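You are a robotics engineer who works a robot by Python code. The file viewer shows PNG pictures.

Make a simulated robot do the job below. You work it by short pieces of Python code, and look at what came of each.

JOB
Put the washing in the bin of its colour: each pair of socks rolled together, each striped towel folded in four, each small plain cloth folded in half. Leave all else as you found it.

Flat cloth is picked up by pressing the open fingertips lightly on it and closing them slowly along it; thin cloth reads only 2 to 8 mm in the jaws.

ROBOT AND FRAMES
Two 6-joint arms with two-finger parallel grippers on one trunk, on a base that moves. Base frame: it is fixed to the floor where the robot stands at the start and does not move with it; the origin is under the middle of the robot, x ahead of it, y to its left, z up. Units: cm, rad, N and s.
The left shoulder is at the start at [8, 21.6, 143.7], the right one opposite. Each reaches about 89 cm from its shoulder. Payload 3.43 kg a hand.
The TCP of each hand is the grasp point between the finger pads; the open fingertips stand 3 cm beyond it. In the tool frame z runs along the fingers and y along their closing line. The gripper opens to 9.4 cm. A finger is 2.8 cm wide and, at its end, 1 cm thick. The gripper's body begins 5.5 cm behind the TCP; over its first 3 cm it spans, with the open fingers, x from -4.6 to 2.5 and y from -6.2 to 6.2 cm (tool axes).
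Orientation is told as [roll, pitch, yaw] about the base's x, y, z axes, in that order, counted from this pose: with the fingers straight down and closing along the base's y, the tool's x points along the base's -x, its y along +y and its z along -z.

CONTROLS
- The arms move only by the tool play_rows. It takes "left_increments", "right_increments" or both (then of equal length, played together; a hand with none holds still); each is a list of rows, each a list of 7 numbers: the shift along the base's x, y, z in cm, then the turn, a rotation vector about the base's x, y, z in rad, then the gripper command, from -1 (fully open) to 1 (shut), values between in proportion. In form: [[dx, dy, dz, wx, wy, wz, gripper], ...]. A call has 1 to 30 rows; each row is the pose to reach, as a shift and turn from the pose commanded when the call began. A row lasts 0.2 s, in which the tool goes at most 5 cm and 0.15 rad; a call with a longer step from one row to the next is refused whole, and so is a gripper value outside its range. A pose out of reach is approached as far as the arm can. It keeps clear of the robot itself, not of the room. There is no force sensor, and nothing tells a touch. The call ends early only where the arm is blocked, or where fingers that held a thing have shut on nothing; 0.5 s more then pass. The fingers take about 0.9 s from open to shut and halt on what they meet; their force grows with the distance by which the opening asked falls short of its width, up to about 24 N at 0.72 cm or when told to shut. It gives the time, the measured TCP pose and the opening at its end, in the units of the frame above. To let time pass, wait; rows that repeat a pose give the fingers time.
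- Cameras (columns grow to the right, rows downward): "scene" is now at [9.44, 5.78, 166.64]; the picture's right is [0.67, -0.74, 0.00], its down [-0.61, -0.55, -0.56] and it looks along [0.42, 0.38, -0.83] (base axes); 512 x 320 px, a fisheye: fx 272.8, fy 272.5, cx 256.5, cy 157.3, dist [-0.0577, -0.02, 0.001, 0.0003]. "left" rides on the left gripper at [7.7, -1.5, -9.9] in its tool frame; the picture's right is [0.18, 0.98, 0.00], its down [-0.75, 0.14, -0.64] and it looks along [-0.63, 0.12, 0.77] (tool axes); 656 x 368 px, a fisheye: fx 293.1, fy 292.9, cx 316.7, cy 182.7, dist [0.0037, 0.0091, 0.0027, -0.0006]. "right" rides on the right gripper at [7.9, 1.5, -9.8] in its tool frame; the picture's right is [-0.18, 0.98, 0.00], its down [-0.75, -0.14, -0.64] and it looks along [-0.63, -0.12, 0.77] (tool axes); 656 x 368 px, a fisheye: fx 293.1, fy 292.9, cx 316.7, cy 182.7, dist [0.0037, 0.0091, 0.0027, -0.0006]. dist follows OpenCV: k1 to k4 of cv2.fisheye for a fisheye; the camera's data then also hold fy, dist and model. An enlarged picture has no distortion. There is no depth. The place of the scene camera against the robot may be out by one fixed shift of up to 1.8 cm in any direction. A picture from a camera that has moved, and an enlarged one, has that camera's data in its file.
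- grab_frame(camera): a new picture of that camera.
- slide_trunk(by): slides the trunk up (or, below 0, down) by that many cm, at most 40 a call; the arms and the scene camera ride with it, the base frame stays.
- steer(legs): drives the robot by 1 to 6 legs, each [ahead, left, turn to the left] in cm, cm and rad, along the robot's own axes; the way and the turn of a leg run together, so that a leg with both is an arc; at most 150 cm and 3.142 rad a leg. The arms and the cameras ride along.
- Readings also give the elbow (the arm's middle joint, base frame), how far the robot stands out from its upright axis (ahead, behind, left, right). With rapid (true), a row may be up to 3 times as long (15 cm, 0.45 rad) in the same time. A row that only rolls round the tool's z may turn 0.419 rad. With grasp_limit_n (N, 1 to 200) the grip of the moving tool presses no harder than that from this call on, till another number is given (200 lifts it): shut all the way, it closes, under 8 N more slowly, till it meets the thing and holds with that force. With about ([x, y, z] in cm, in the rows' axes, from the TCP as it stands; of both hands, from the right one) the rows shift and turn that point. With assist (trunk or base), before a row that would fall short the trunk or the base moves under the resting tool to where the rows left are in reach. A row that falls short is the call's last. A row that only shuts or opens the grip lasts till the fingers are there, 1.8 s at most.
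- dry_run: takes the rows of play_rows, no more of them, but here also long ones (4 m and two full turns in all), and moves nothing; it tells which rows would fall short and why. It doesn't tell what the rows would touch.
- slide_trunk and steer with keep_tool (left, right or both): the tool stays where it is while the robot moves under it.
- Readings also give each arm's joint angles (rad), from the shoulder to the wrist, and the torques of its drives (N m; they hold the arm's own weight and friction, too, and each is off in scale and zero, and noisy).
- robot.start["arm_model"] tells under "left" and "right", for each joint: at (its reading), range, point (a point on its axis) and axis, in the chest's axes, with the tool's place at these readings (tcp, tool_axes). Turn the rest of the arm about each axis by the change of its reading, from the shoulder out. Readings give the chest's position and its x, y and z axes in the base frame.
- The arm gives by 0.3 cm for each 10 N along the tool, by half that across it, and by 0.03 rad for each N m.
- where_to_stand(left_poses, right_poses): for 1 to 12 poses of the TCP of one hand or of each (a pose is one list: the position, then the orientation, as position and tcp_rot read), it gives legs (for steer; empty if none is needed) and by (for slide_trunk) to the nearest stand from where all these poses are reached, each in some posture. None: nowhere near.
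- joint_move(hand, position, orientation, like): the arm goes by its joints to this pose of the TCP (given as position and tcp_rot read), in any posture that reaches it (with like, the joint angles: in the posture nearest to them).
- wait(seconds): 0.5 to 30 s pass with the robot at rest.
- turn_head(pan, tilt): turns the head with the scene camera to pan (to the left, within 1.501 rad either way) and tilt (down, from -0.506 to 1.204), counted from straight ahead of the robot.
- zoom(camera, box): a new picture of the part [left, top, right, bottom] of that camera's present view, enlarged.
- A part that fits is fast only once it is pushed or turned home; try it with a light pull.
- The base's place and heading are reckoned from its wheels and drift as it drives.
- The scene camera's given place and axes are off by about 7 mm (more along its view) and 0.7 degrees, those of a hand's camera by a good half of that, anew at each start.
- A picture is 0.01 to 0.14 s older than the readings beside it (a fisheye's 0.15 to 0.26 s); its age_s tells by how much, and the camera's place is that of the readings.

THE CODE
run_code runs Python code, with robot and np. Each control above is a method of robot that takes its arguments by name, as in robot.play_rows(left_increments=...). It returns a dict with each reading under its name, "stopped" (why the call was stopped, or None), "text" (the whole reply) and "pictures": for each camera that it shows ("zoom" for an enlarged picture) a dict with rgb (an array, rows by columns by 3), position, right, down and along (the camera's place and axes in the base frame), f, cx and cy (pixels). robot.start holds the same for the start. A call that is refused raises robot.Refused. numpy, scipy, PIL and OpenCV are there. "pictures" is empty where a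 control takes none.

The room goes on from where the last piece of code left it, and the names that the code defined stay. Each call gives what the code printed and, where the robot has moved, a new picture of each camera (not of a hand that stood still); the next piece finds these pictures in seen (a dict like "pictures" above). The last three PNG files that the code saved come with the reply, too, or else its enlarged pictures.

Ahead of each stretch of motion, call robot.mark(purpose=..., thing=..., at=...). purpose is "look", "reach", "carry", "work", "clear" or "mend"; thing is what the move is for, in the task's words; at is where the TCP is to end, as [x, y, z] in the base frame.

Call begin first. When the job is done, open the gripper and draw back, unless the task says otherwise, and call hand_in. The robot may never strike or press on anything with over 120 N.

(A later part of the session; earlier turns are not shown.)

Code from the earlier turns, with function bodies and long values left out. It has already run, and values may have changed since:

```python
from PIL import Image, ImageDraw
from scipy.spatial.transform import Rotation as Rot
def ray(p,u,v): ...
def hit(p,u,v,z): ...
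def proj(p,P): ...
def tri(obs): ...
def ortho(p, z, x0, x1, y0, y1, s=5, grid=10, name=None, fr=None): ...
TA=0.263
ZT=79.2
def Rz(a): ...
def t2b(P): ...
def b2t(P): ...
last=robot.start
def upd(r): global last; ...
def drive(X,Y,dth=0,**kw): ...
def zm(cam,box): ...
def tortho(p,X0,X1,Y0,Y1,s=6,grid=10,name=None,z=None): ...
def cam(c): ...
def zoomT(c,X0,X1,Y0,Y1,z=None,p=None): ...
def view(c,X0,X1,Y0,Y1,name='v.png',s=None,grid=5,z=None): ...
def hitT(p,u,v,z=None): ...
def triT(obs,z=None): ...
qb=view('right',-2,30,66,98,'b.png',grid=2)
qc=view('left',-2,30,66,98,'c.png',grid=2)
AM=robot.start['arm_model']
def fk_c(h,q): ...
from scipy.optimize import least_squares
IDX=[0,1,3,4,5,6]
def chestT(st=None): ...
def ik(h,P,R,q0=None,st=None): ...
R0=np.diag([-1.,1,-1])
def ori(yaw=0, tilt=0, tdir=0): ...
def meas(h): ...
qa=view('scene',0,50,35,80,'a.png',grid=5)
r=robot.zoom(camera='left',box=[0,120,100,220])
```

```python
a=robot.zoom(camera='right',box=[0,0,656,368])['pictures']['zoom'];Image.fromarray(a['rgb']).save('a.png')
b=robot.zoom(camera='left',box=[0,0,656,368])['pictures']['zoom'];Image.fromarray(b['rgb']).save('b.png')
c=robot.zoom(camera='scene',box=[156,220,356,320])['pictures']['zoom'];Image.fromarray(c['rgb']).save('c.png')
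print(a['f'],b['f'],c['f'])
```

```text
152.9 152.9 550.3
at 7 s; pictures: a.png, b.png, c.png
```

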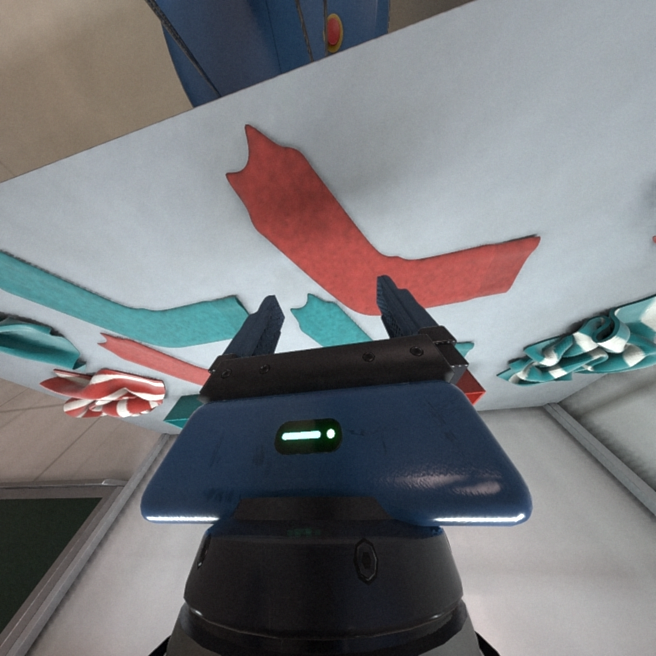

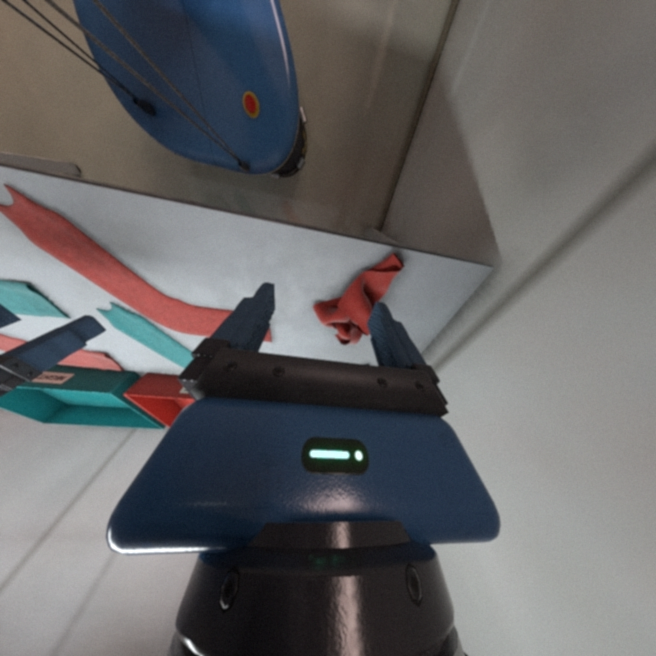

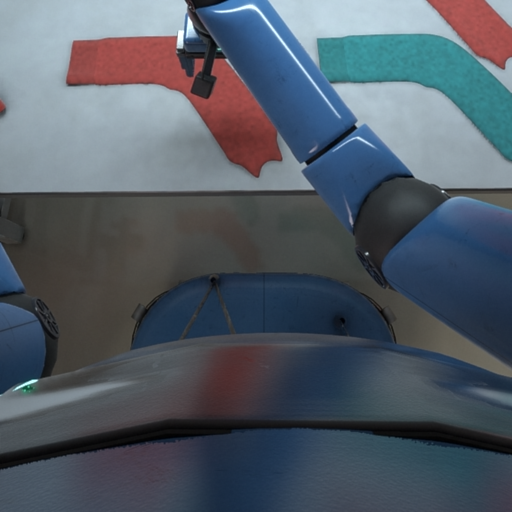

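```python
ZT=80.3
def chk(h,poses,st=None,q0=None,pr=True):
    q=q0;out=[]
    for P,R in poses:
        q,e=ik(h,P,R,q,st); out.append(e)
        if pr: print(h,np.array(P),'err %.2f'%e,q[IDX])
    return max(out)
for zc in (138,134,130):
    st=(-22,79,zc);print(zc)
    chk('left',[((39.5,113,83.3),ori(0)),((39.5,113,95),ori(0)),((20,70,95),ori(0)),((20,70,83.3),ori(0)),((39.5,70.5,83.3),ori(0)),((39.5,70.5,95),ori(0)),((20,113,95),ori(0))],st)
    chk('right',[((24,87,83.3),ori(-55)),((24,87,95),ori(-55)),((7,44,95),ori(-55)),((7,44,83.3),ori(-55)),((24,44,83.3),ori(-55)),((7,87,95),ori(-55))],st)
```

```text
138
left [ 39.5 113.   83.3] err 0.00 [ 0.23  0.6   0.88 -0.   -1.48 -0.23]
left [ 39.5 113.   95. ] err 0.00 [ 0.23  0.6   1.26  0.   -1.86 -0.23]
left [20 70 95] err 0.31 [-0.73  0.34  1.68  0.   -2.01  0.73]
left [20.  70.  83.3] err 0.00 [-0.73  0.29  1.39  0.   -1.67  0.73]
left [39.5 70.5 83.3] err 1.61 [-0.51  0.96  0.22  0.   -1.15  0.51]
left [39.5 70.5 95. ] err 0.00 [-0.51  0.84  0.82  0.   -1.65  0.51]
left [ 20 113  95] err 2.40 [ 0.35  0.05  2.01 -0.   -2.01 -0.35]
right [24.  87.  83.3] err 0.00 [-0.66  0.36  1.28  0.   -1.64  1.62]
right [24 87 95] err 0.00 [-0.66  0.4   1.58  0.   -1.98  1.62]
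right [ 7 44 95] err 2.33 [ 0.57 -0.27  2.34 -0.   -2.01  0.39]
right [ 7.  44.  83.3] err 0.00 [ 0.57 -0.29  2.03 -0.   -1.73  0.39]
right [24.  44.  83.3] err 0.00 [ 0.34  0.13  1.6  -0.   -1.73  0.62]
right [ 7 87 95] err 2.39 [-0.95  0.05  2.01  0.   -2.01  1.91]
134
left [ 39.5 113.   83.3] err 0.00 [ 0.23  0.58  1.04 -0.   -1.62 -0.23]
left [ 39.5 113.   95. ] err 0.00 [ 0.23  0.62  1.34  0.   -1.96 -0.23]
left [20 70 95] err 3.15 [-0.73  0.35  1.73  0.   -2.01  0.73]
left [20.  70.  83.3] err 0.00 [-0.73  0.29  1.5   0.   -1.79  0.73]
left [39.5 70.5 83.3] err 0.01 [-0.51  1.01  0.22  0.   -1.23  0.51]
left [39.5 70.5 95. ] err 0.00 [-0.51  0.84  0.93  0.   -1.77  0.51]
left [ 20 113  95] err 5.21 [ 0.35  0.05  2.08 -0.   -2.01 -0.35]
right [24.  87.  83.3] err 0.00 [-0.66  0.36  1.4   0.   -1.76  1.62]
right [24 87 95] err 2.24 [-0.66  0.42  1.63  0.   -2.01  1.62]
right [ 7 44 95] err 5.02 [ 0.57 -0.3   2.43 -0.   -2.01  0.39]
right [ 7.  44.  83.3] err 0.00 [ 0.57 -0.28  2.15 -0.   -1.86  0.39]
right [24.  44.  83.3] err 0.00 [ 0.34  0.14  1.71 -0.   -1.85  0.62]
right [ 7 87 95] err 5.21 [-0.95  0.05  2.08  0.   -2.01  1.91]
130
left [ 39.5 113.   83.3] err 0.00 [ 0.23  0.58  1.17  0.   -1.75 -0.23]
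left [ 39.5 113.   95. ] err 1.48 [ 0.23  0.67  1.36  0.   -2.01 -0.23]
left [20 70 95] err 5.92 [-0.73  0.36  1.77  0.   -2.01  0.73]
left [20.  70.  83.3] err 0.00 [-0.73  0.31  1.6   0.   -1.91  0.73]
left [39.5 70.5 83.3] err 0.00 [-0.51  0.86  0.66  0.   -1.52  0.51]
left [39.5 70.5 95. ] err 0.00 [-0.51  0.87  1.01  0.   -1.88  0.51]
left [ 20 113  95] err 7.99 [ 0.35  0.04  2.15  0.   -2.01 -0.35]
right [24.  87.  83.3] err 0.00 [-0.66  0.38  1.5   0.   -1.88  1.62]
right [24 87 95] err 4.99 [-0.66  0.45  1.66  0.   -2.01  1.62]
right [ 7 44 95] err 7.70 [ 0.57 -0.32  2.52 -0.   -2.01  0.39]
right [ 7.  44.  83.3] err 0.00 [ 0.57 -0.25  2.25 -0.   -2.    0.39]
right [24.  44.  83.3] err 0.00 [ 0.34  0.17  1.8  -0.   -1.97  0.62]
right [ 7 87 95] err 7.99 [-0.95  0.04  2.15  0.   -2.01  1.91]
at 7 s; pictures: none, as the robot has not moved
```

```python
from scipy.interpolate import PchipInterpolator
SC_OFF=np.array([-0.2,1.0,0.0])
def fix(p,c):
    p=dict(p)
    if c=='scene': p['position']=np.array(p['position'])+Rz(last['robot x, y, heading'][2])@SC_OFF
    return p
def cam(c): return fix(robot.grab_frame(camera=c)['pictures'][c],c)
def zm(c,box): return fix(robot.zoom(camera=c,box=[int(b) for b in box])['pictures']['zoom'],c)
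cmd={};grip={'left':9.4,'right':9.4}
def sync(hs=('left','right')):
    for h in hs: cmd[h]=meas(h)
sync()
def G(w): return float(np.clip(1-2*w/9.4,-1,1))
def plan(keys,v=4.0,w=0.12):
    """keys: list of dicts {'left':(P,R,width),'right':..., 'n':min rows,'v':cm/row}; None keeps the former value"""
    hs=[h for h in('left','right') if any(h in k for k in keys)]
    K={h:[(np.array(cmd[h][0]),cmd[h][1],grip[h])] for h in hs};T=[0]
    for k in keys:
        n=k.get('n',1)
        for h in hs:
            P0,Ra,g0=K[h][-1];e=list(k.get(h,(None,)))+[None]*3
            P=P0 if e[0] is None else np.array(e[0],float);R=Ra if e[1] is None else e[1];g=g0 if e[2] is None else e[2]
            K[h].append((P,R,g))
            n=max(n,np.linalg.norm(P-P0)/k.get('v',v),Rot.from_matrix(R@Ra.T).magnitude()/w)
        T.append(T[-1]+n)
    T=np.array(T,float)
    for sc in np.arange(1,3,0.04):
        N=int(np.ceil(T[-1]*sc-1e-6));ts=np.arange(0,N+1)/N*T[-1];out={};ok=True
        for h in hs:
            Ps=np.array([k[0] for k in K[h]]);gs=np.array([k[2] for k in K[h]])
            P=PchipInterpolator(T,Ps)(ts) if len(T)>2 else Ps[0]+np.outer(ts/T[-1],Ps[1]-Ps[0])
            from scipy.spatial.transform import Slerp
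            R=Slerp(T,Rot.from_matrix(np.array([k[1] for k in K[h]])))(np.clip(ts,0,T[-1]))
            g=np.interp(ts,T,gs)
            if np.linalg.norm(np.diff(P,axis=0),axis=1).max()>4.9 or (R[1:]*R[:-1].inv()).magnitude().max()>0.146: ok=False
            out[h]=[(P[i],R[i].as_matrix(),g[i]) for i in range(1,N+1)]
        if ok: return out
    raise Exception('too fast')
def torows(seq,c):
    rows=[]
    for P,R,g in seq:
        rows.append([float(x) for x in np.r_[Rz(TA)@(P-c[0]),Rz(TA)@Rot.from_matrix(R@c[1].T).as_rotvec(),G(g)]])
    return rows
def test(pl,st=None,step=2,q0=None,pr=True):
    worst=0
    for h,seq in pl.items():
        q=None if q0 is None else q0[h];bad=[];Q=[]
        idx=sorted(set(list(range(0,len(seq),step))+[len(seq)-1]))
        for i in idx:
            q,e=ik(h,seq[i][0],seq[i][1],q,st);Q.append(q);worst=max(worst,e)
            if e>0.1: bad.append((i,round(float(e),1)))
        Q=np.array(Q)[:,IDX]
        if pr: print(h,len(seq),'rows; short:',bad,'\n   min',Q.min(0),'max',Q.max(0))
    return worst
def status():
    for h in('left','right'):
        P,R=meas(h)
        print(h,'at',P,'err',P-cmd[h][0],'rot err %.3f'%Rot.from_matrix(R@cmd[h][1].T).magnitude(),'w',last[h+'_grip_width'],'tq',[last[h+'_joint torques'][i] for i in IDX])
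    print('chest',chestT()[0],'clock',last['clock'])
def play(pl,quiet=False,**kw):
    N=len(next(iter(pl.values())));nc=int(np.ceil(N/30));ch=int(np.ceil(N/nc))
    for i in range(0,N,ch):
        a={h+'_increments':torows(s[i:i+ch],cmd[h]) for h,s in pl.items()}
        r=upd(robot.play_rows(**a,**kw))
        for h,s in pl.items():
            e=s[i:i+ch][-1];cmd[h]=(e[0],e[1]);grip[h]=e[2]
        extra=[l for l in r['text'].split('\n') if not any(l.startswith(x) for x in('clock','left_','right_','trunk travel','robot x','stands out','chest','head pan'))]
        if extra: print(extra)
        if r['stopped'] or any(np.linalg.norm(meas(h)[0]-cmd[h][0])>1.5 for h in pl):
            status();sync(list(pl));raise Exception('path ended early at chunk %d'%i)
    if not quiet: status()
    return r
def go(keys,v=4.0,w=0.12,force=False,quiet=False,**kw):
    pl=plan(keys,v,w)
    if not force and test(pl,pr=False)>1.0:
        test(pl);raise Exception('out of reach')
    return play(pl,quiet=quiet,**kw)
def mark(p,t,P): robot.mark(purpose=p,thing=t,at=[float(x) for x in t2b(P)])
def tip(P,R): # TCP for fingertip centre P
    return np.array(P,float)-3*R[:,2]
st=(-22,79,140)
for h,ps in (('left',[((39.5,112,83.3),ori(0,12,180)),((39.5,112,95),ori(0,12,180)),((20,70,95),ori(0,12,180)),((20,70,83.3),ori(0,12,180)),((39.5,70.5,83.3),ori(0,20,180)),((20,113,95),ori(0,20,180))]),
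             ('right',[((24,88,83.3),ori(-60)),((24,88,95),ori(-60)),((7,44,93),ori(-55)),((7,87,93),ori(-55))])):
    chk(h,ps,st)
```

```text
left [ 39.5 112.   83.3] err 0.00 [ 0.23  0.45  1.06  0.05 -1.31 -0.24]
left [ 39.5 112.   95. ] err 0.00 [ 0.23  0.45  1.42  0.05 -1.67 -0.22]
left [20 70 95] err 0.00 [-0.8   0.24  1.75 -0.15 -1.83  0.75]
left [20.  70.  83.3] err 0.00 [-0.8   0.2   1.43 -0.15 -1.48  0.8 ]
left [39.5 70.5 83.3] err 0.00 [-0.57  0.67  0.64 -0.22 -1.03  0.66]
left [ 20 113  95] err 0.00 [ 0.43 -0.11  2.14  0.14 -1.71 -0.39]
right [24.  88.  83.3] err 0.00 [-0.68  0.39  1.17  0.   -1.56  1.72]
right [24 88 95] err 0.00 [-0.68  0.4   1.51  0.   -1.92  1.72]
right [ 7 44 93] err 0.00 [ 0.57 -0.26  2.24 -0.   -1.99  0.39]
right [ 7 87 93] err 0.00 [-0.95  0.06  1.93  0.   -1.99  1.91]
at 7 s; pictures: none, as the robot has not moved
```

```python
mark('reach','teal sock',[24,88,86])
drive(-21,79); sync(); status()
RL=ori(0,12,180); RR=ori(-60)
go([{'left':(tip([39.3,112,83.5],RL),RL,6.0),'right':(tip([24.3,88.6,83.5],RR),RR,6.0)}],v=3.5)
view('scene',10,50,75,125,'a.png',grid=5)
```

```text
left at [ 12.36 121.73  96.96] err [0. 0. 0.] rot err 0.000 w 9.4 tq [0.65, 7.53, 7.02, 0.14, 0.07, -0.09]
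right at [24.31 84.96 92.23] err [0. 0. 0.] rot err 0.000 w 9.4 tq [0.0, 14.08, 9.24, -0.25, 0.01, -0.03]
chest [-21.47  79.01 143.71] clock 8.9
["left joints allow a turn about the tool's z of: [2.618, -3.142]", "right joints allow a turn about the tool's z of: [1.222, -4.712]"]
left at [ 38.85 111.87  86.45] err [ 0.17 -0.13  0.02] rot err 0.007 w 6.0 tq [-0.05, 15.92, 7.15, 0.16, 0.3, 0.0]
right at [24.49 88.46 86.45] err [ 0.19 -0.14 -0.05] rot err 0.006 w 6.01 tq [0.26, 15.37, 9.24, -0.05, -0.04, -0.11]
chest [-21.23  78.83 143.71] clock 11.3
at 11 s; pictures: scene, right, left, a.png
```

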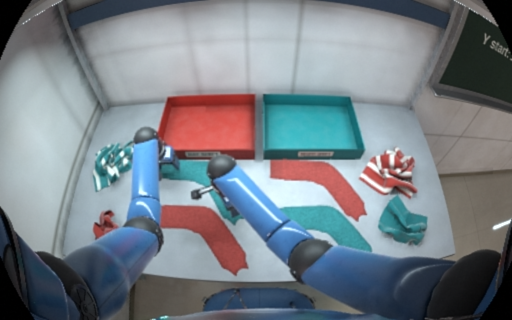

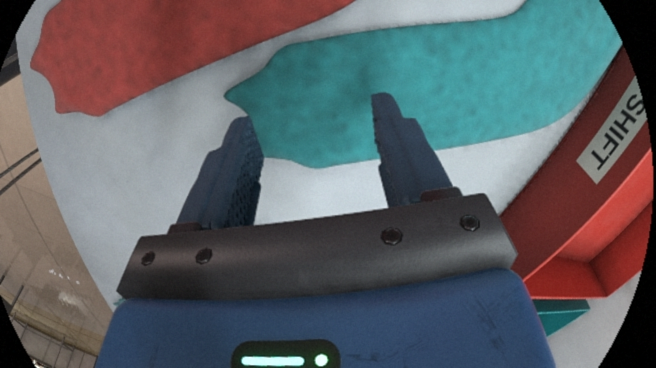

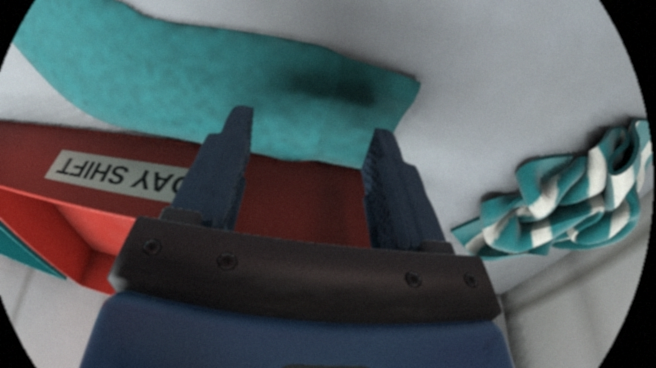

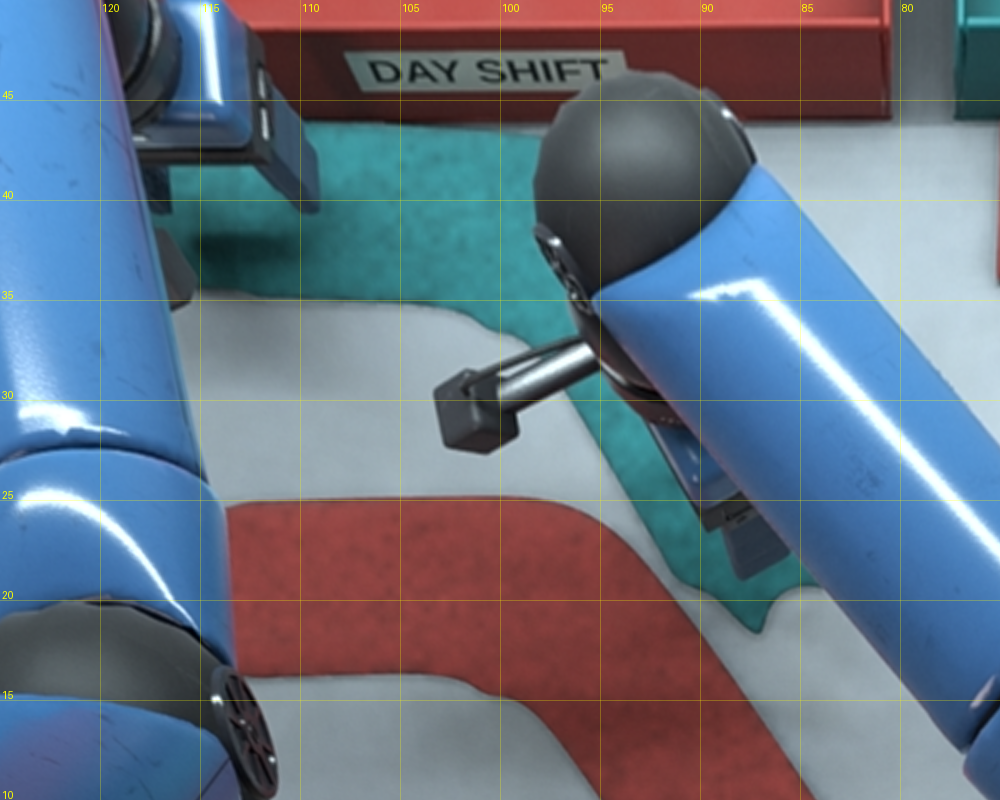

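```python
sync()
qa=view('right',10,40,76,104,'a.png',grid=2,z=80.8)
qb=view('left',26,48,96,122,'b.png',grid=2,z=80.8)
qc=view('scene',0,28,36,80,'c.png',grid=2,z=80.8)
print(b2t(qa['position']),b2t(qb['position']),b2t(qc['position']))
```

```text
[21.95 96.1  96.25] [ 29.3  110.29  94.71] [-10.06  79.84 166.39]
at 11 s; pictures: a.png, b.png, c.png
```

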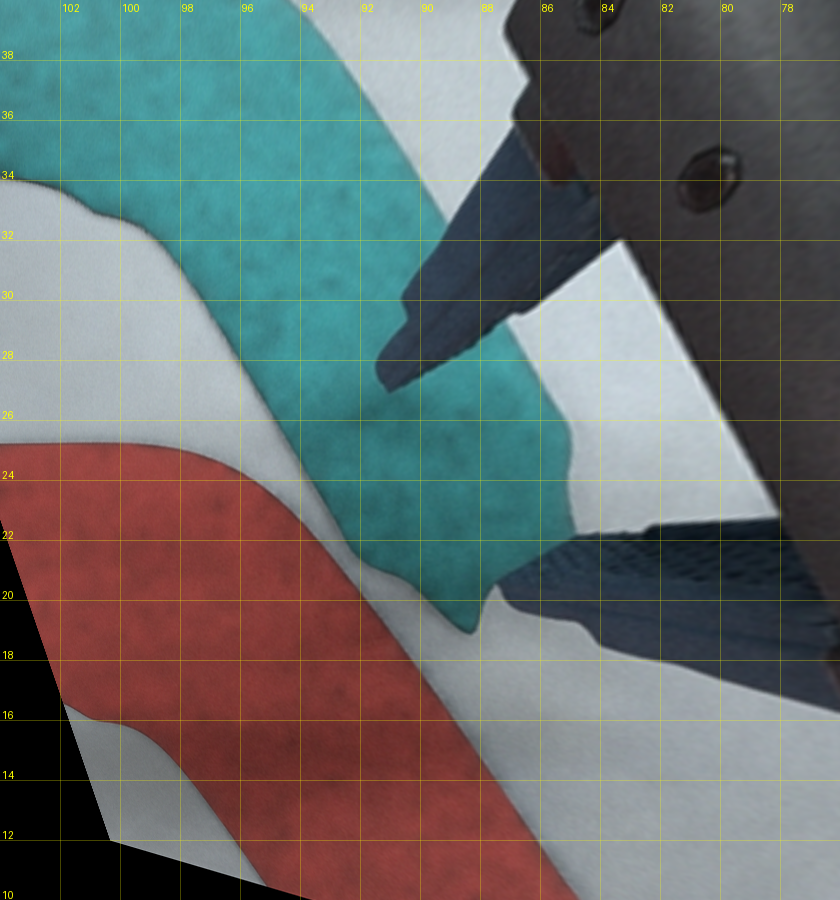

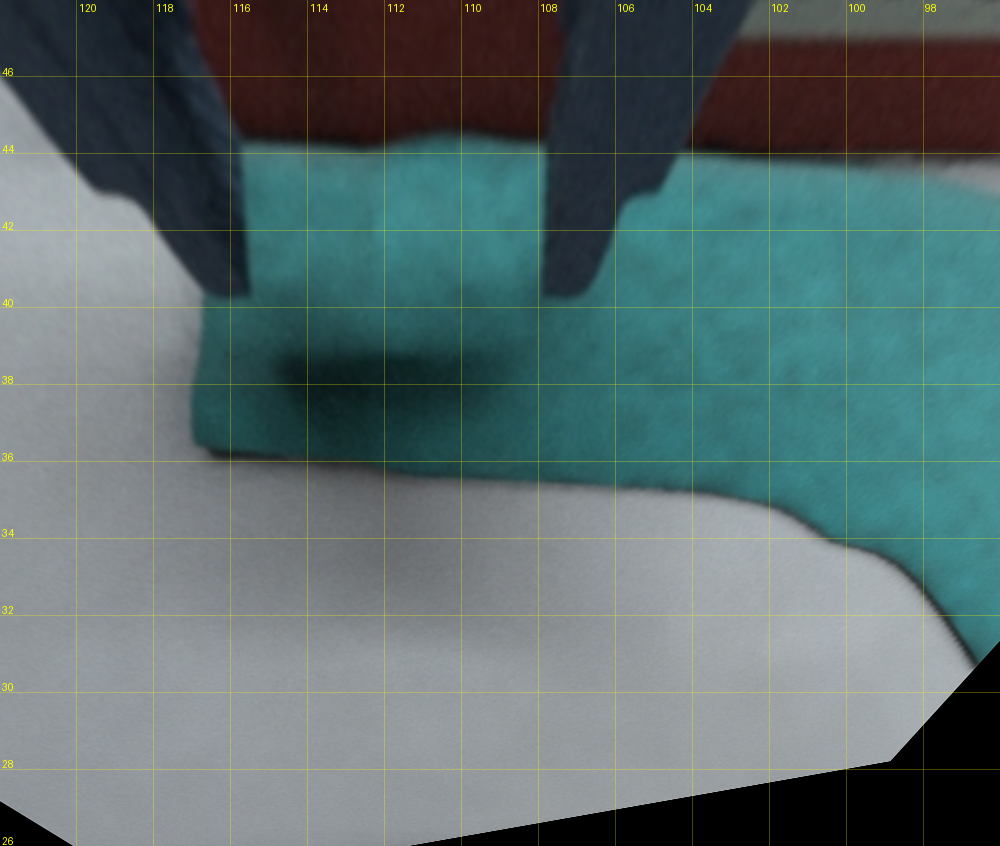

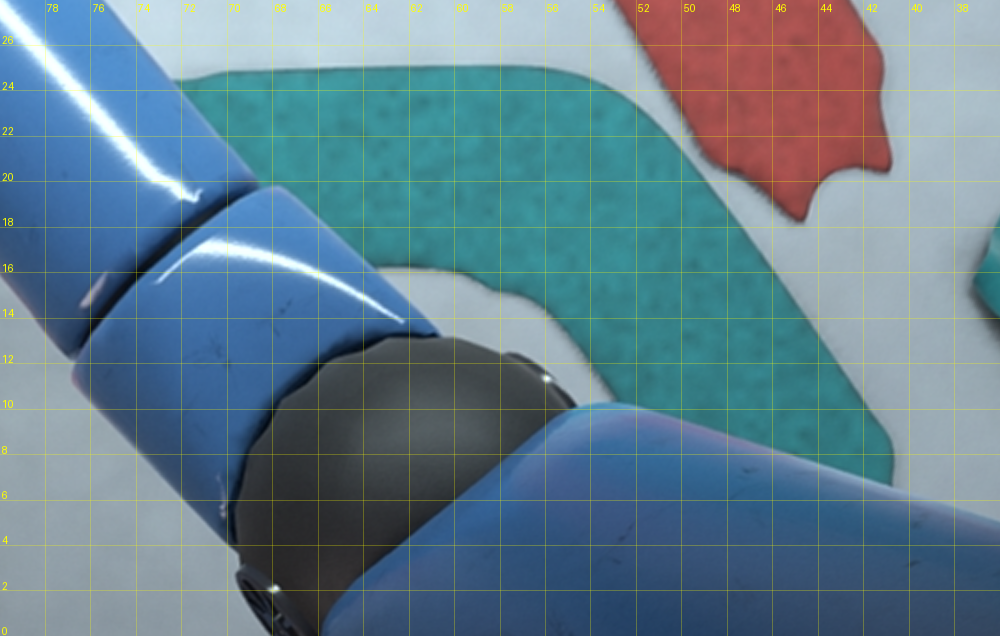

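```python
def force(h,tq0):
    q=np.array(last[h+'_joint angles']);J=[]
    p0=fk_c(h,q)[0]
    for i in IDX:
        d=q.copy();d[i]+=1e-4;J.append((fk_c(h,d)[0]-p0)/1e-4/100)
    J=np.array(J);dt=(np.array(last[h+'_joint torques'])-np.array(tq0))[IDX]
    return -np.linalg.lstsq(J,dt,rcond=None)[0]
def tq(): return {h:list(last[h+'_joint torques']) for h in cmd}
mark('reach','teal sock',[25.2,89.6,83.3])
go([{'left':(tip([39.9,111.8,81.3],RL),),'right':(tip([25.2,89.6,81.1],RR),),'n':3}])
t0=tq()
go([{'left':(tip([39.9,111.8,80.7],RL),),'right':(tip([25.2,89.6,80.5],RR),),'n':2}])
print([force(h,t0[h]) for h in cmd])
```

```text
["left joints allow a turn about the tool's z of: [2.618, -3.142]", "right joints allow a turn about the tool's z of: [1.222, -4.712]"]
left at [ 39.31 111.81  84.18] err [ 0.03  0.01 -0.05] rot err 0.002 w 6.0 tq [0.44, 15.51, 7.36, 0.08, 0.19, -0.04]
right at [25.15 89.63 84.1 ] err [-0.05  0.03  0.  ] rot err 0.002 w 6.01 tq [0.61, 16.29, 8.93, -0.06, 0.0, -0.1]
chest [-21.18  78.84 143.71] clock 12.5
["left joints allow a turn about the tool's z of: [2.618, -3.142]", "right joints allow a turn about the tool's z of: [1.222, -4.712]"]
left at [ 39.31 111.82  83.6 ] err [ 0.04  0.02 -0.03] rot err 0.002 w 6.0 tq [0.32, 15.77, 6.63, 0.05, 0.26, -0.01]
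right at [25.19 89.63 83.49] err [-0.01  0.03 -0.01] rot err 0.002 w 6.01 tq [0.17, 16.96, 8.25, -0.1, -0.05, -0.09]
chest [-21.18  78.84 143.71] clock 13.4
[array([-2.34, -0.31,  2.74]), array([-0.32, -1.22,  0.8 ])]
at 13 s; pictures: scene, right, left
```

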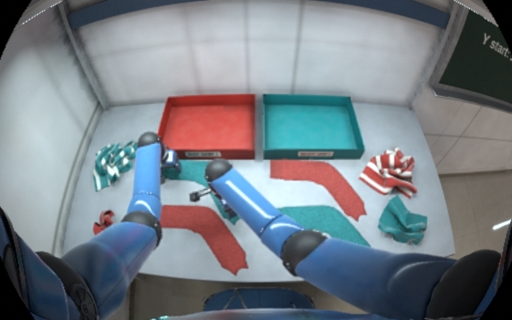

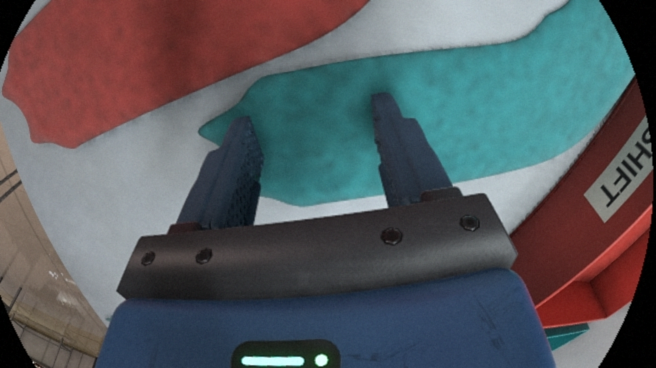

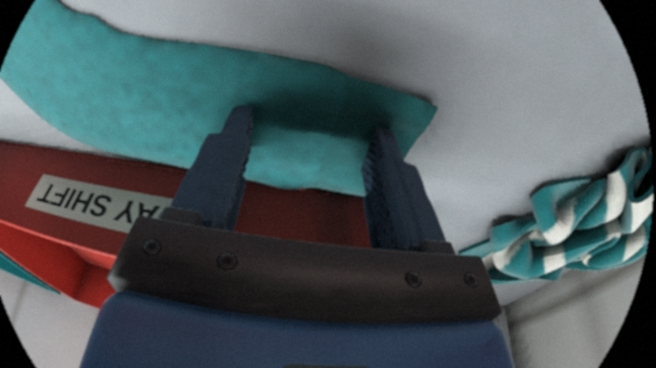

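```python
qa2=zoomT('right',10,40,76,104);qb2=zoomT('left',26,48,96,122)
def sweep(p,q,box,zs):
    out=[]
    for z in zs:
        A=[np.array(tortho(x,*box,s=15,grid=0,z=z)).astype(np.float32) for x in(p,q)]
        A=[(a[...,0]-a[...,1])/(a.sum(2)+30) for a in A]
        out.append(np.corrcoef(A[0].ravel(),A[1].ravel())[0,1])
    out=np.array(out);return zs[out.argmax()],out.max()
zs=np.arange(78.5,82,0.05)
print(sweep(qa,qa2,(12,20,84,96),zs),sweep(qa,qa2,(30,37,96,103),zs),sweep(qa,qa2,(33,39,88,95),zs))
print(sweep(qb,qb2,(31,37,97,104),zs),sweep(qb,qb2,(34,38,114,119),zs))
for c,b in(('right',[190,60,450,220]),('left',[190,60,450,220])):
    Image.fromarray(zm(c,b)['rgb']).save(c+'.png')
```

```text
(np.float64(80.1499999999999), np.float64(0.9966088182547072)) (np.float64(80.3499999999999), np.float64(0.9982490773458611)) (np.float64(80.2999999999999), np.float64(0.9766878064865591))
(np.float64(80.3499999999999), np.float64(0.9966920960413933)) (np.float64(80.1999999999999), np.float64(0.9939486053677499))
at 13 s; pictures: right.png, left.png
```

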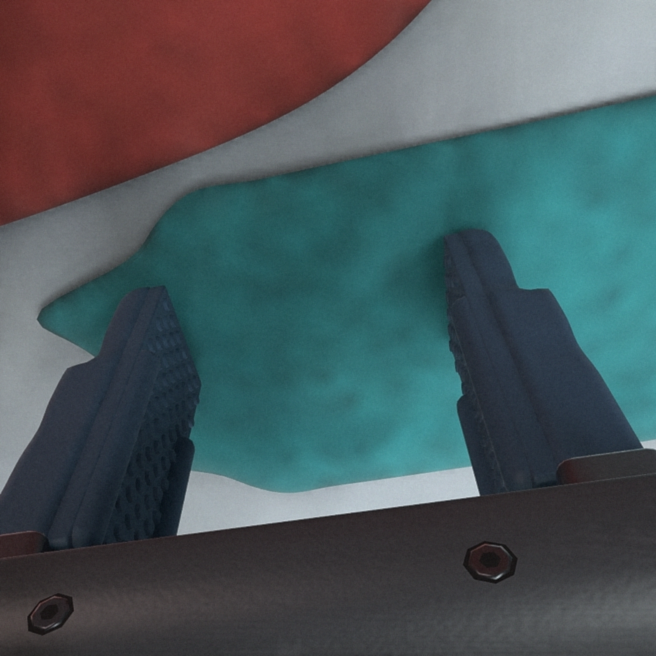

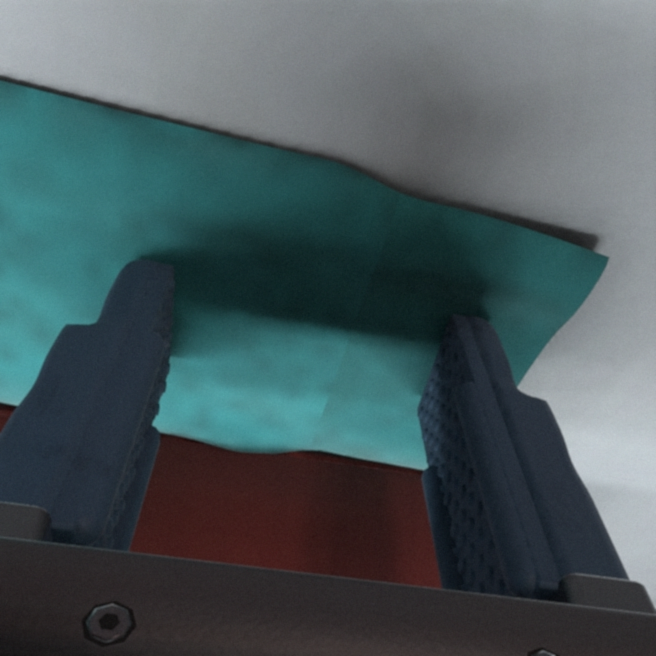

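```python
go([{'left':(tip([39.9,111.8,80.2],RL),),'right':(tip([25.2,89.6,80.0],RR),),'n':2}])
print([force(h,t0[h]) for h in cmd])
for c,b in(('right',[190,60,450,220]),('left',[190,60,450,220])):
    Image.fromarray(zm(c,b)['rgb']).save(c+'.png')
```

```text
["left joints allow a turn about the tool's z of: [2.618, -3.142]", "right joints allow a turn about the tool's z of: [1.222, -4.712]"]
left at [ 39.31 111.81  83.49] err [0.03 0.01 0.36] rot err 0.003 w 6.0 tq [0.26, 11.87, 4.96, 0.1, 0.07, -0.04]
right at [25.19 89.63 83.23] err [-0.01  0.03  0.23] rot err 0.005 w 6.0 tq [-0.2, 13.93, 6.92, 0.01, -0.06, -0.04]
chest [-21.37  78.74 143.73] clock 14.1
[array([-0.97,  0.15,  7.75]), array([ 0.64, -1.34,  5.62])]
at 14 s; pictures: scene, right.png, left.png
```

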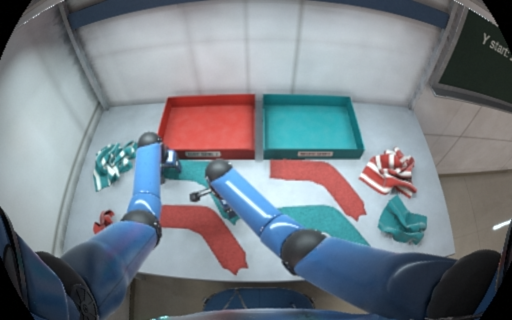

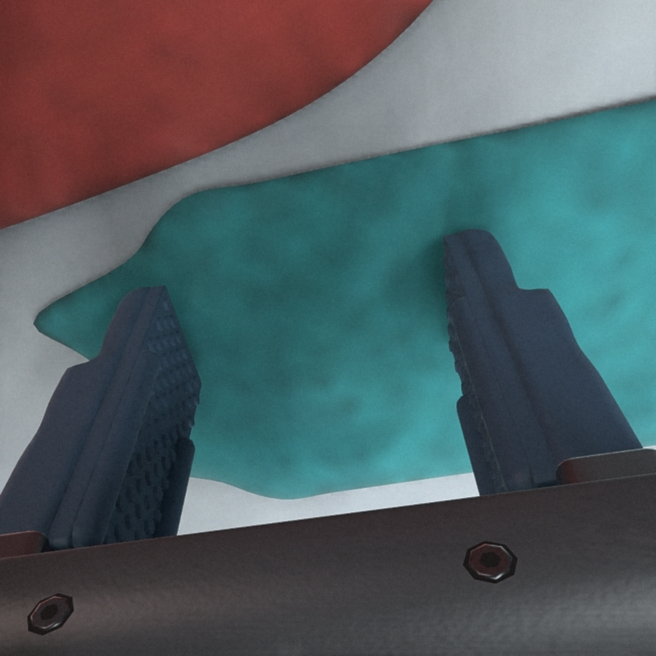

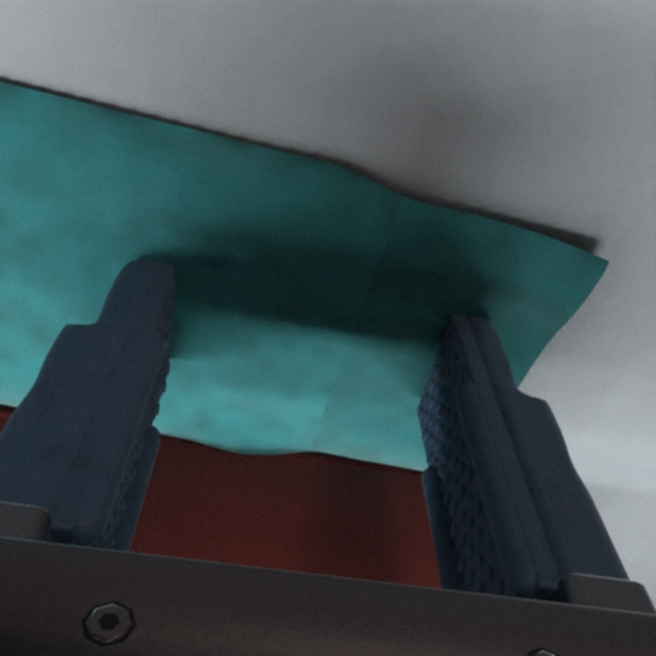

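```python
ZT=80.0
_play=play
import io,contextlib
def play(pl,quiet=False,**kw):
    N=len(next(iter(pl.values())));nc=int(np.ceil(N/30));ch=int(np.ceil(N/nc))
    for i in range(0,N,ch):
        a={h+'_increments':torows(s[i:i+ch],cmd[h]) for h,s in pl.items()}
        r=upd(robot.play_rows(**a,**kw))
        for h,s in pl.items():
            e=s[i:i+ch][-1];cmd[h]=(e[0],e[1]);grip[h]=e[2]
        extra=[l for l in r['text'].split('\n') if 'joints allow' not in l and not any(l.startswith(x) for x in('clock','left_','right_','trunk travel','robot x','stands out','chest','head pan'))]
        if extra: print(extra)
        if r['stopped'] or any(np.linalg.norm(meas(h)[0]-cmd[h][0])>1.8 for h in pl):
            status();sync(list(pl));raise Exception('path ended early at chunk %d'%i)
    if not quiet: status()
    return r
fd=np.array([0.866,0.5,0])
aL=np.array([39.9,111.8-2.4,80.35]);aR=np.array([25.2,89.6,80.1])+2.4*fd
go([{'left':(tip(aL,RL),RL,0),'right':(tip(aR,RR),RR,0),'n':8},{'n':2}])
mark('carry','teal sock',[9,46,84])
go([{'left':(tip(aL+[-1,0,5],RL),),'right':(tip(aR+[0,0,5],RR),),'n':3}])
```

```text
left at [ 39.3  109.47  83.52] err [0.02 0.07 0.24] rot err 0.007 w 0.65 tq [-0.48, 12.74, 5.31, 0.39, -0.14, -0.04]
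right at [27.19 90.86 83.25] err [-0.09  0.06  0.15] rot err 0.005 w 0.43 tq [0.06, 16.41, 7.04, -0.06, -0.06, -0.08]
chest [-21.26  78.83 143.71] clock 21.3
left at [ 38.26 109.46  88.21] err [-0.01  0.06 -0.07] rot err 0.009 w 0.4 tq [0.58, 15.47, 7.46, 0.02, 0.19, -0.07]
right at [27.28 90.82 88.04] err [ 0.    0.02 -0.06] rot err 0.004 w 0.43 tq [0.03, 17.98, 8.48, -0.09, 0.03, -0.08]
chest [-21.11  78.86 143.71] clock 22.6
at 23 s; pictures: scene, right, left
```

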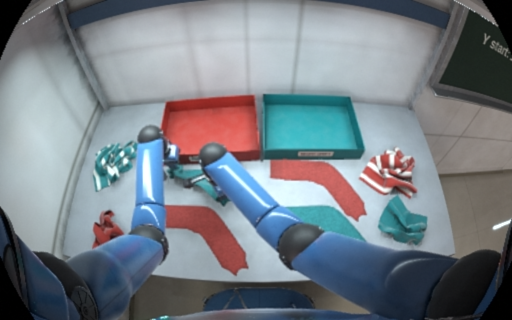

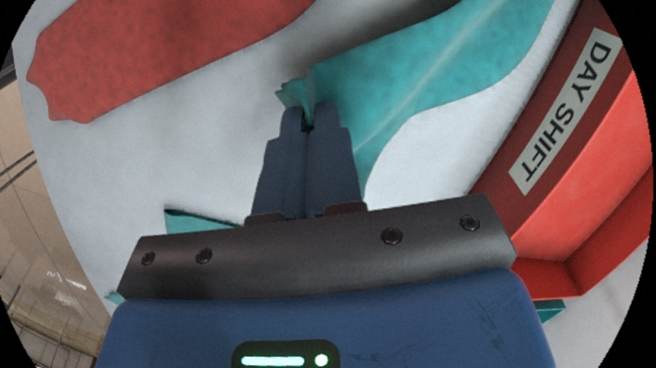

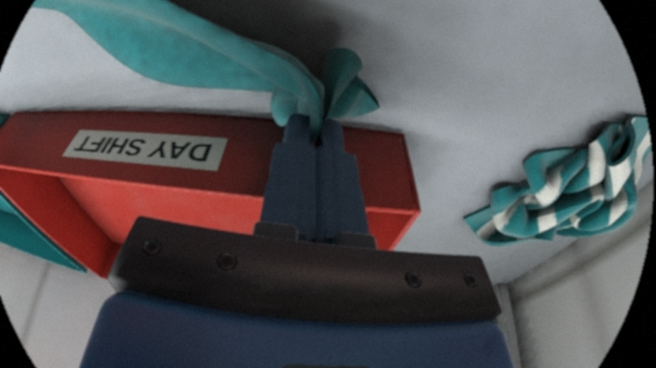

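```python
qa=view('scene',20,82,70,128,'a.png',grid=5)
Image.fromarray(zm('left',[0,0,440,300])['rgb']).save('b.png')
Image.fromarray(zm('right',[260,0,656,330])['rgb']).save('c.png')
```

```text
at 23 s; pictures: a.png, b.png, c.png
```

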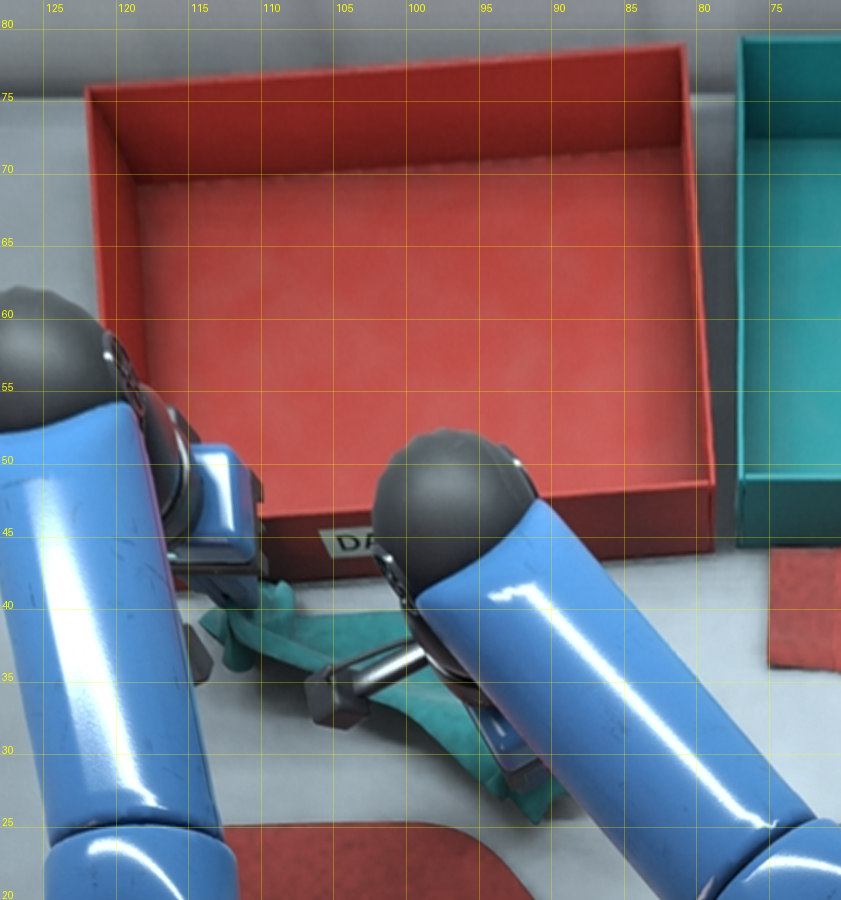

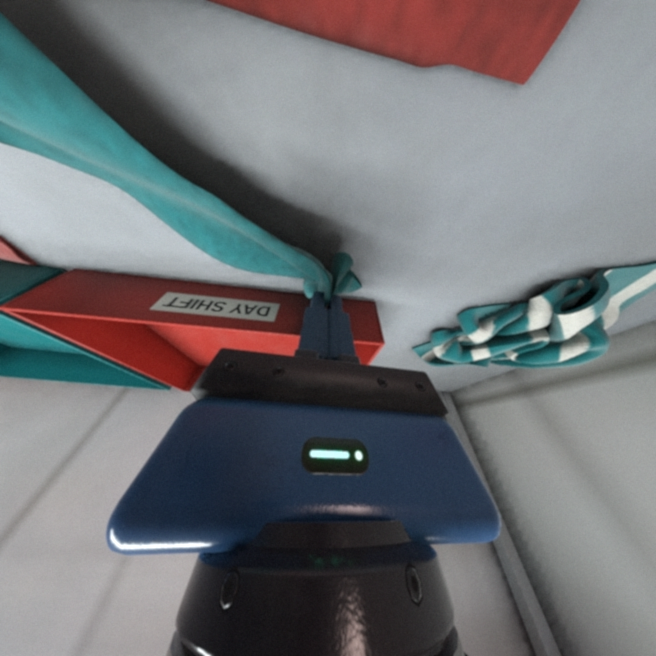

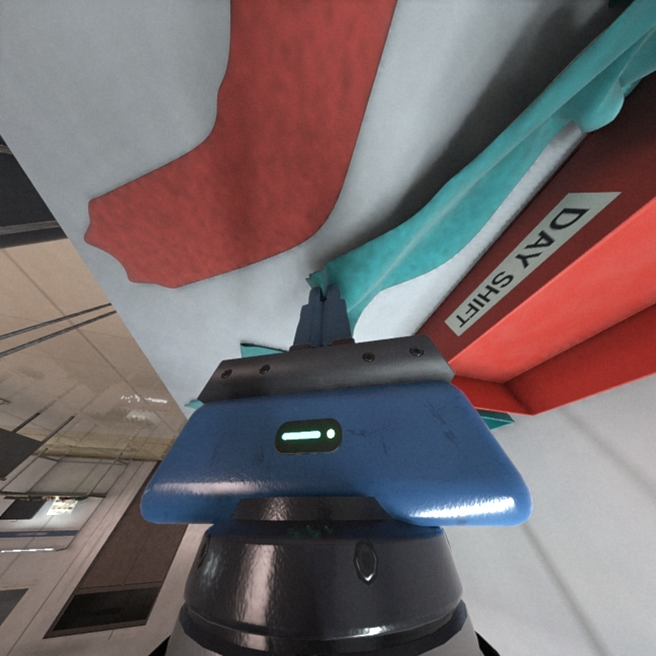

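```python
Image.fromarray(zm('left',[240,30,400,170])['rgb']).save('a.png')
q=zm('right',[440,0,600,120]);Image.fromarray(q['rgb']).save('b.png')
p=cam('scene');uv=proj(p,t2b([39,110,83]))[0]
Image.fromarray(zm('scene',[uv[0]-25,uv[1]-25,uv[0]+25,uv[1]+25])['rgb']).resize((900,900),Image.LANCZOS).save('c.png')
```

```text
at 23 s; pictures: a.png, b.png, c.png
```

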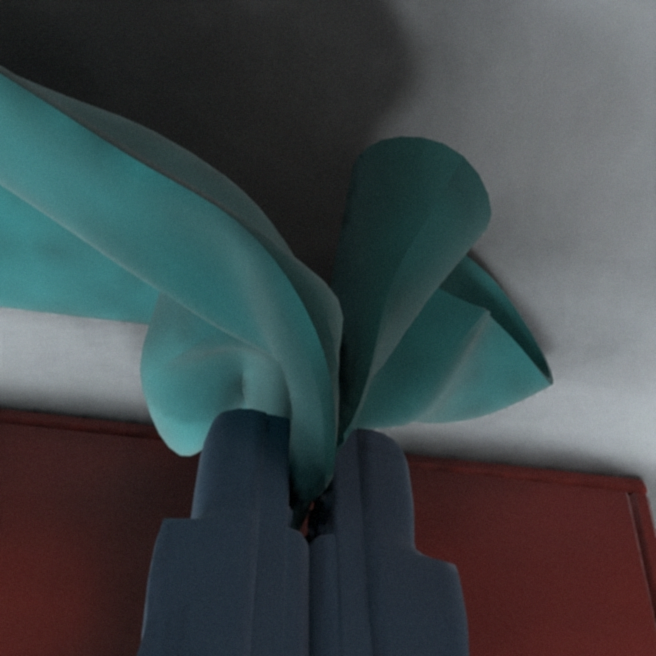

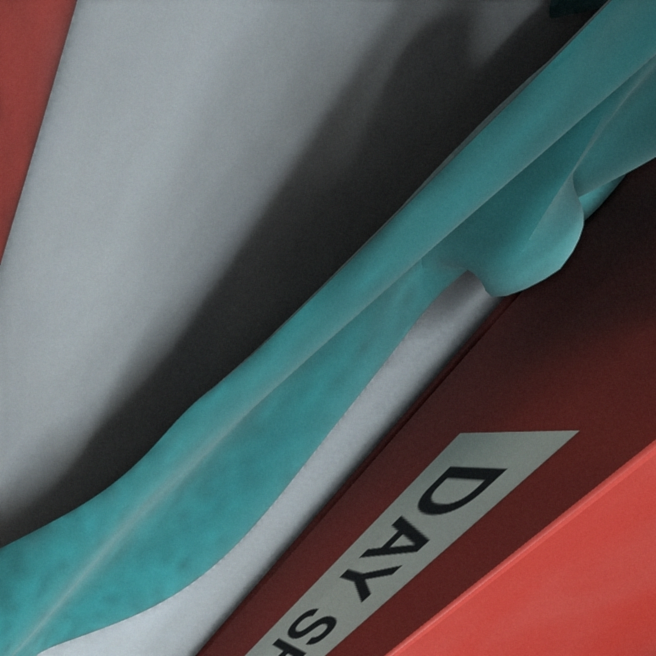

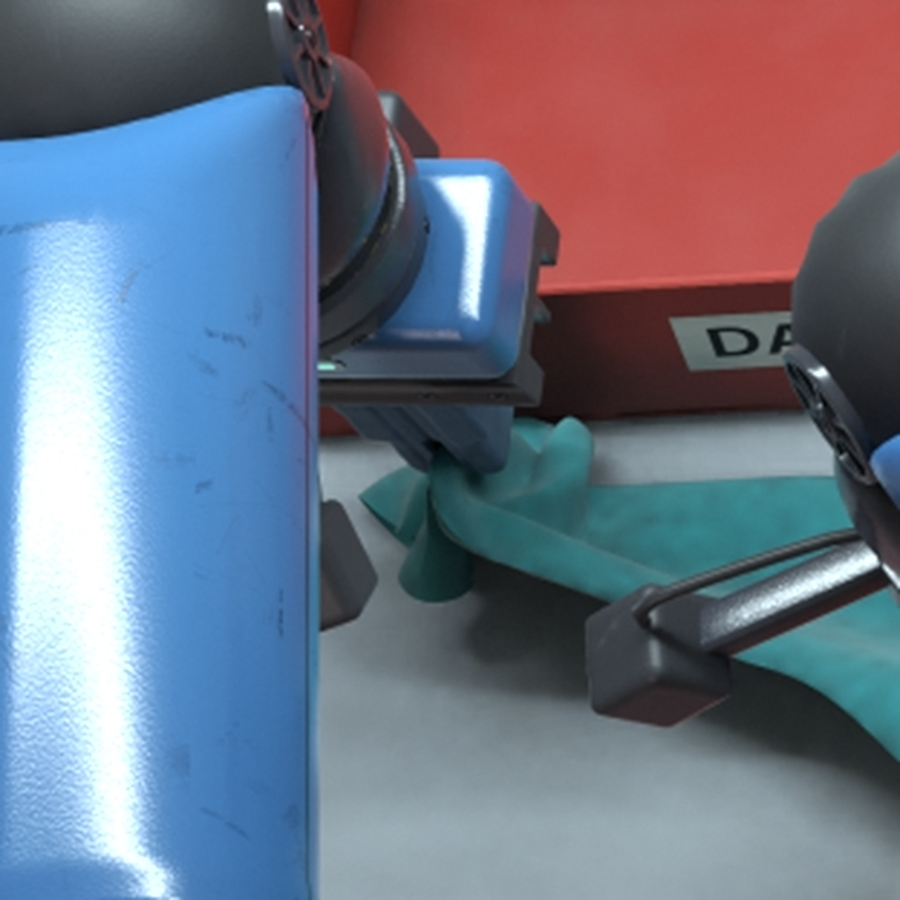

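```python
go([{'left':(tip(aL+[-2.5,-0.7,7],RL),),'right':(tip(aR+[-1.5,-0.7,7],RR),),'n':2}])
qa=view('scene',20,82,70,128,'a.png',grid=5)
Image.fromarray(zm('left',[160,0,420,200])['rgb']).save('b.png')
```

```text
left at [ 36.75 108.7   90.24] err [-0.02  0.   -0.04] rot err 0.009 w 0.4 tq [0.54, 15.16, 8.41, 0.01, 0.3, -0.04]
right at [25.72 90.16 90.12] err [-0.05  0.06  0.02] rot err 0.004 w 0.43 tq [0.05, 16.45, 8.87, -0.05, -0.09, -0.09]
chest [-21.11  78.86 143.71] clock 24.5
at 25 s; pictures: scene, right, left, a.png, b.png
```

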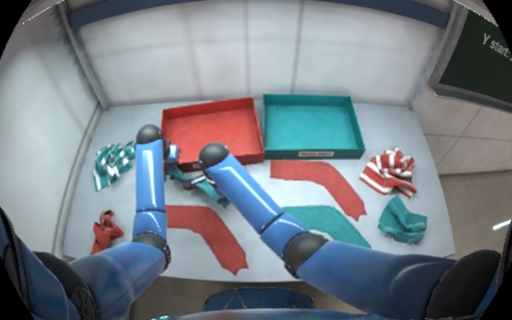

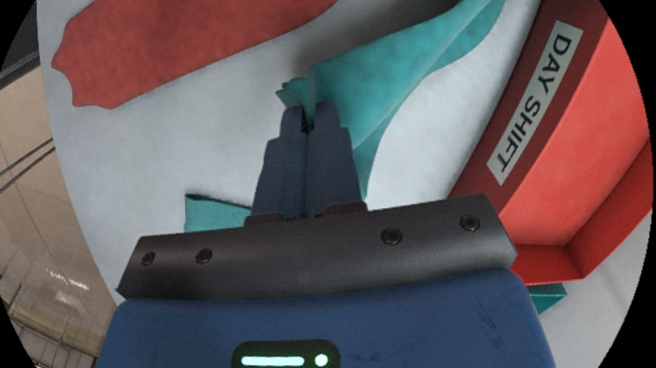

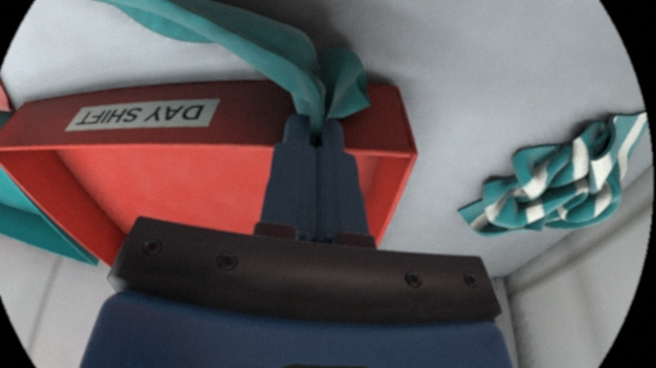

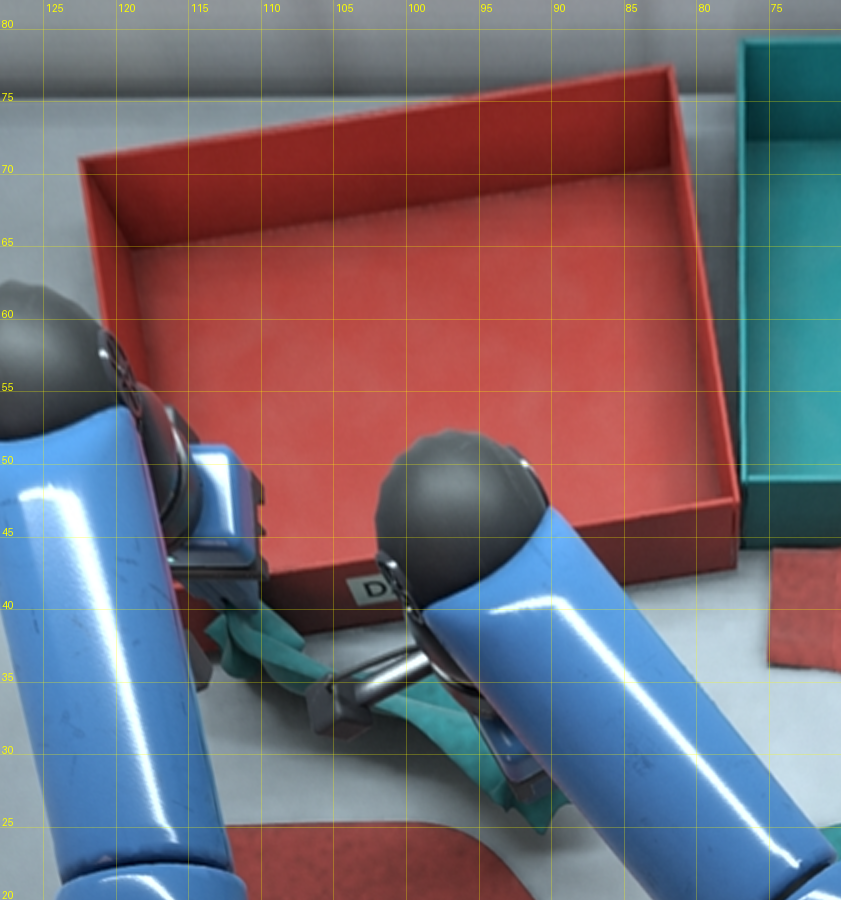

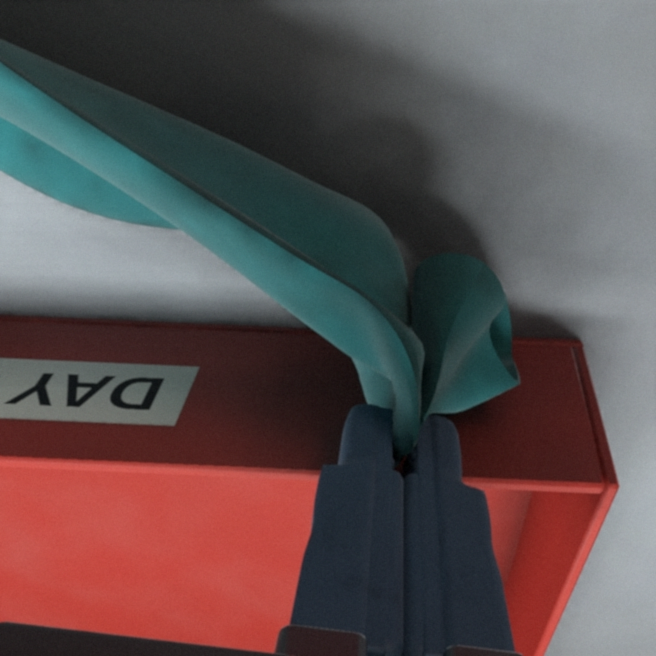

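```python
def zat(c,P,r,name,size=None):
    p=cam(c);uv=proj(p,t2b(P))[0];H,W=p['rgb'].shape[:2]
    b=[max(0,uv[0]-r),max(0,uv[1]-r),min(W,uv[0]+r),min(H,uv[1]+r)]
    if b[2]-b[0]<8 or b[3]-b[1]<8: print('outside',c,uv);b=[np.clip(uv[0]-r,0,W-2*r),np.clip(uv[1]-r,0,H-2*r),np.clip(uv[0]+r,2*r,W),np.clip(uv[1]+r,2*r,H)]
    q=zm(c,b);im=Image.fromarray(q['rgb'])
    if size: im=im.resize((size,size),Image.LANCZOS)
    if name: im.save(name)
    return q
q1=zat('left',[38.5,109,81],45,'a.png')
q2=zm('right',[400,0,656,140]);Image.fromarray(q2['rgb']).save('b.png')
q3=zat('scene',[38.5,109,83],22,'c.png',900)
```

```text
at 25 s; pictures: a.png, b.png, c.png
```

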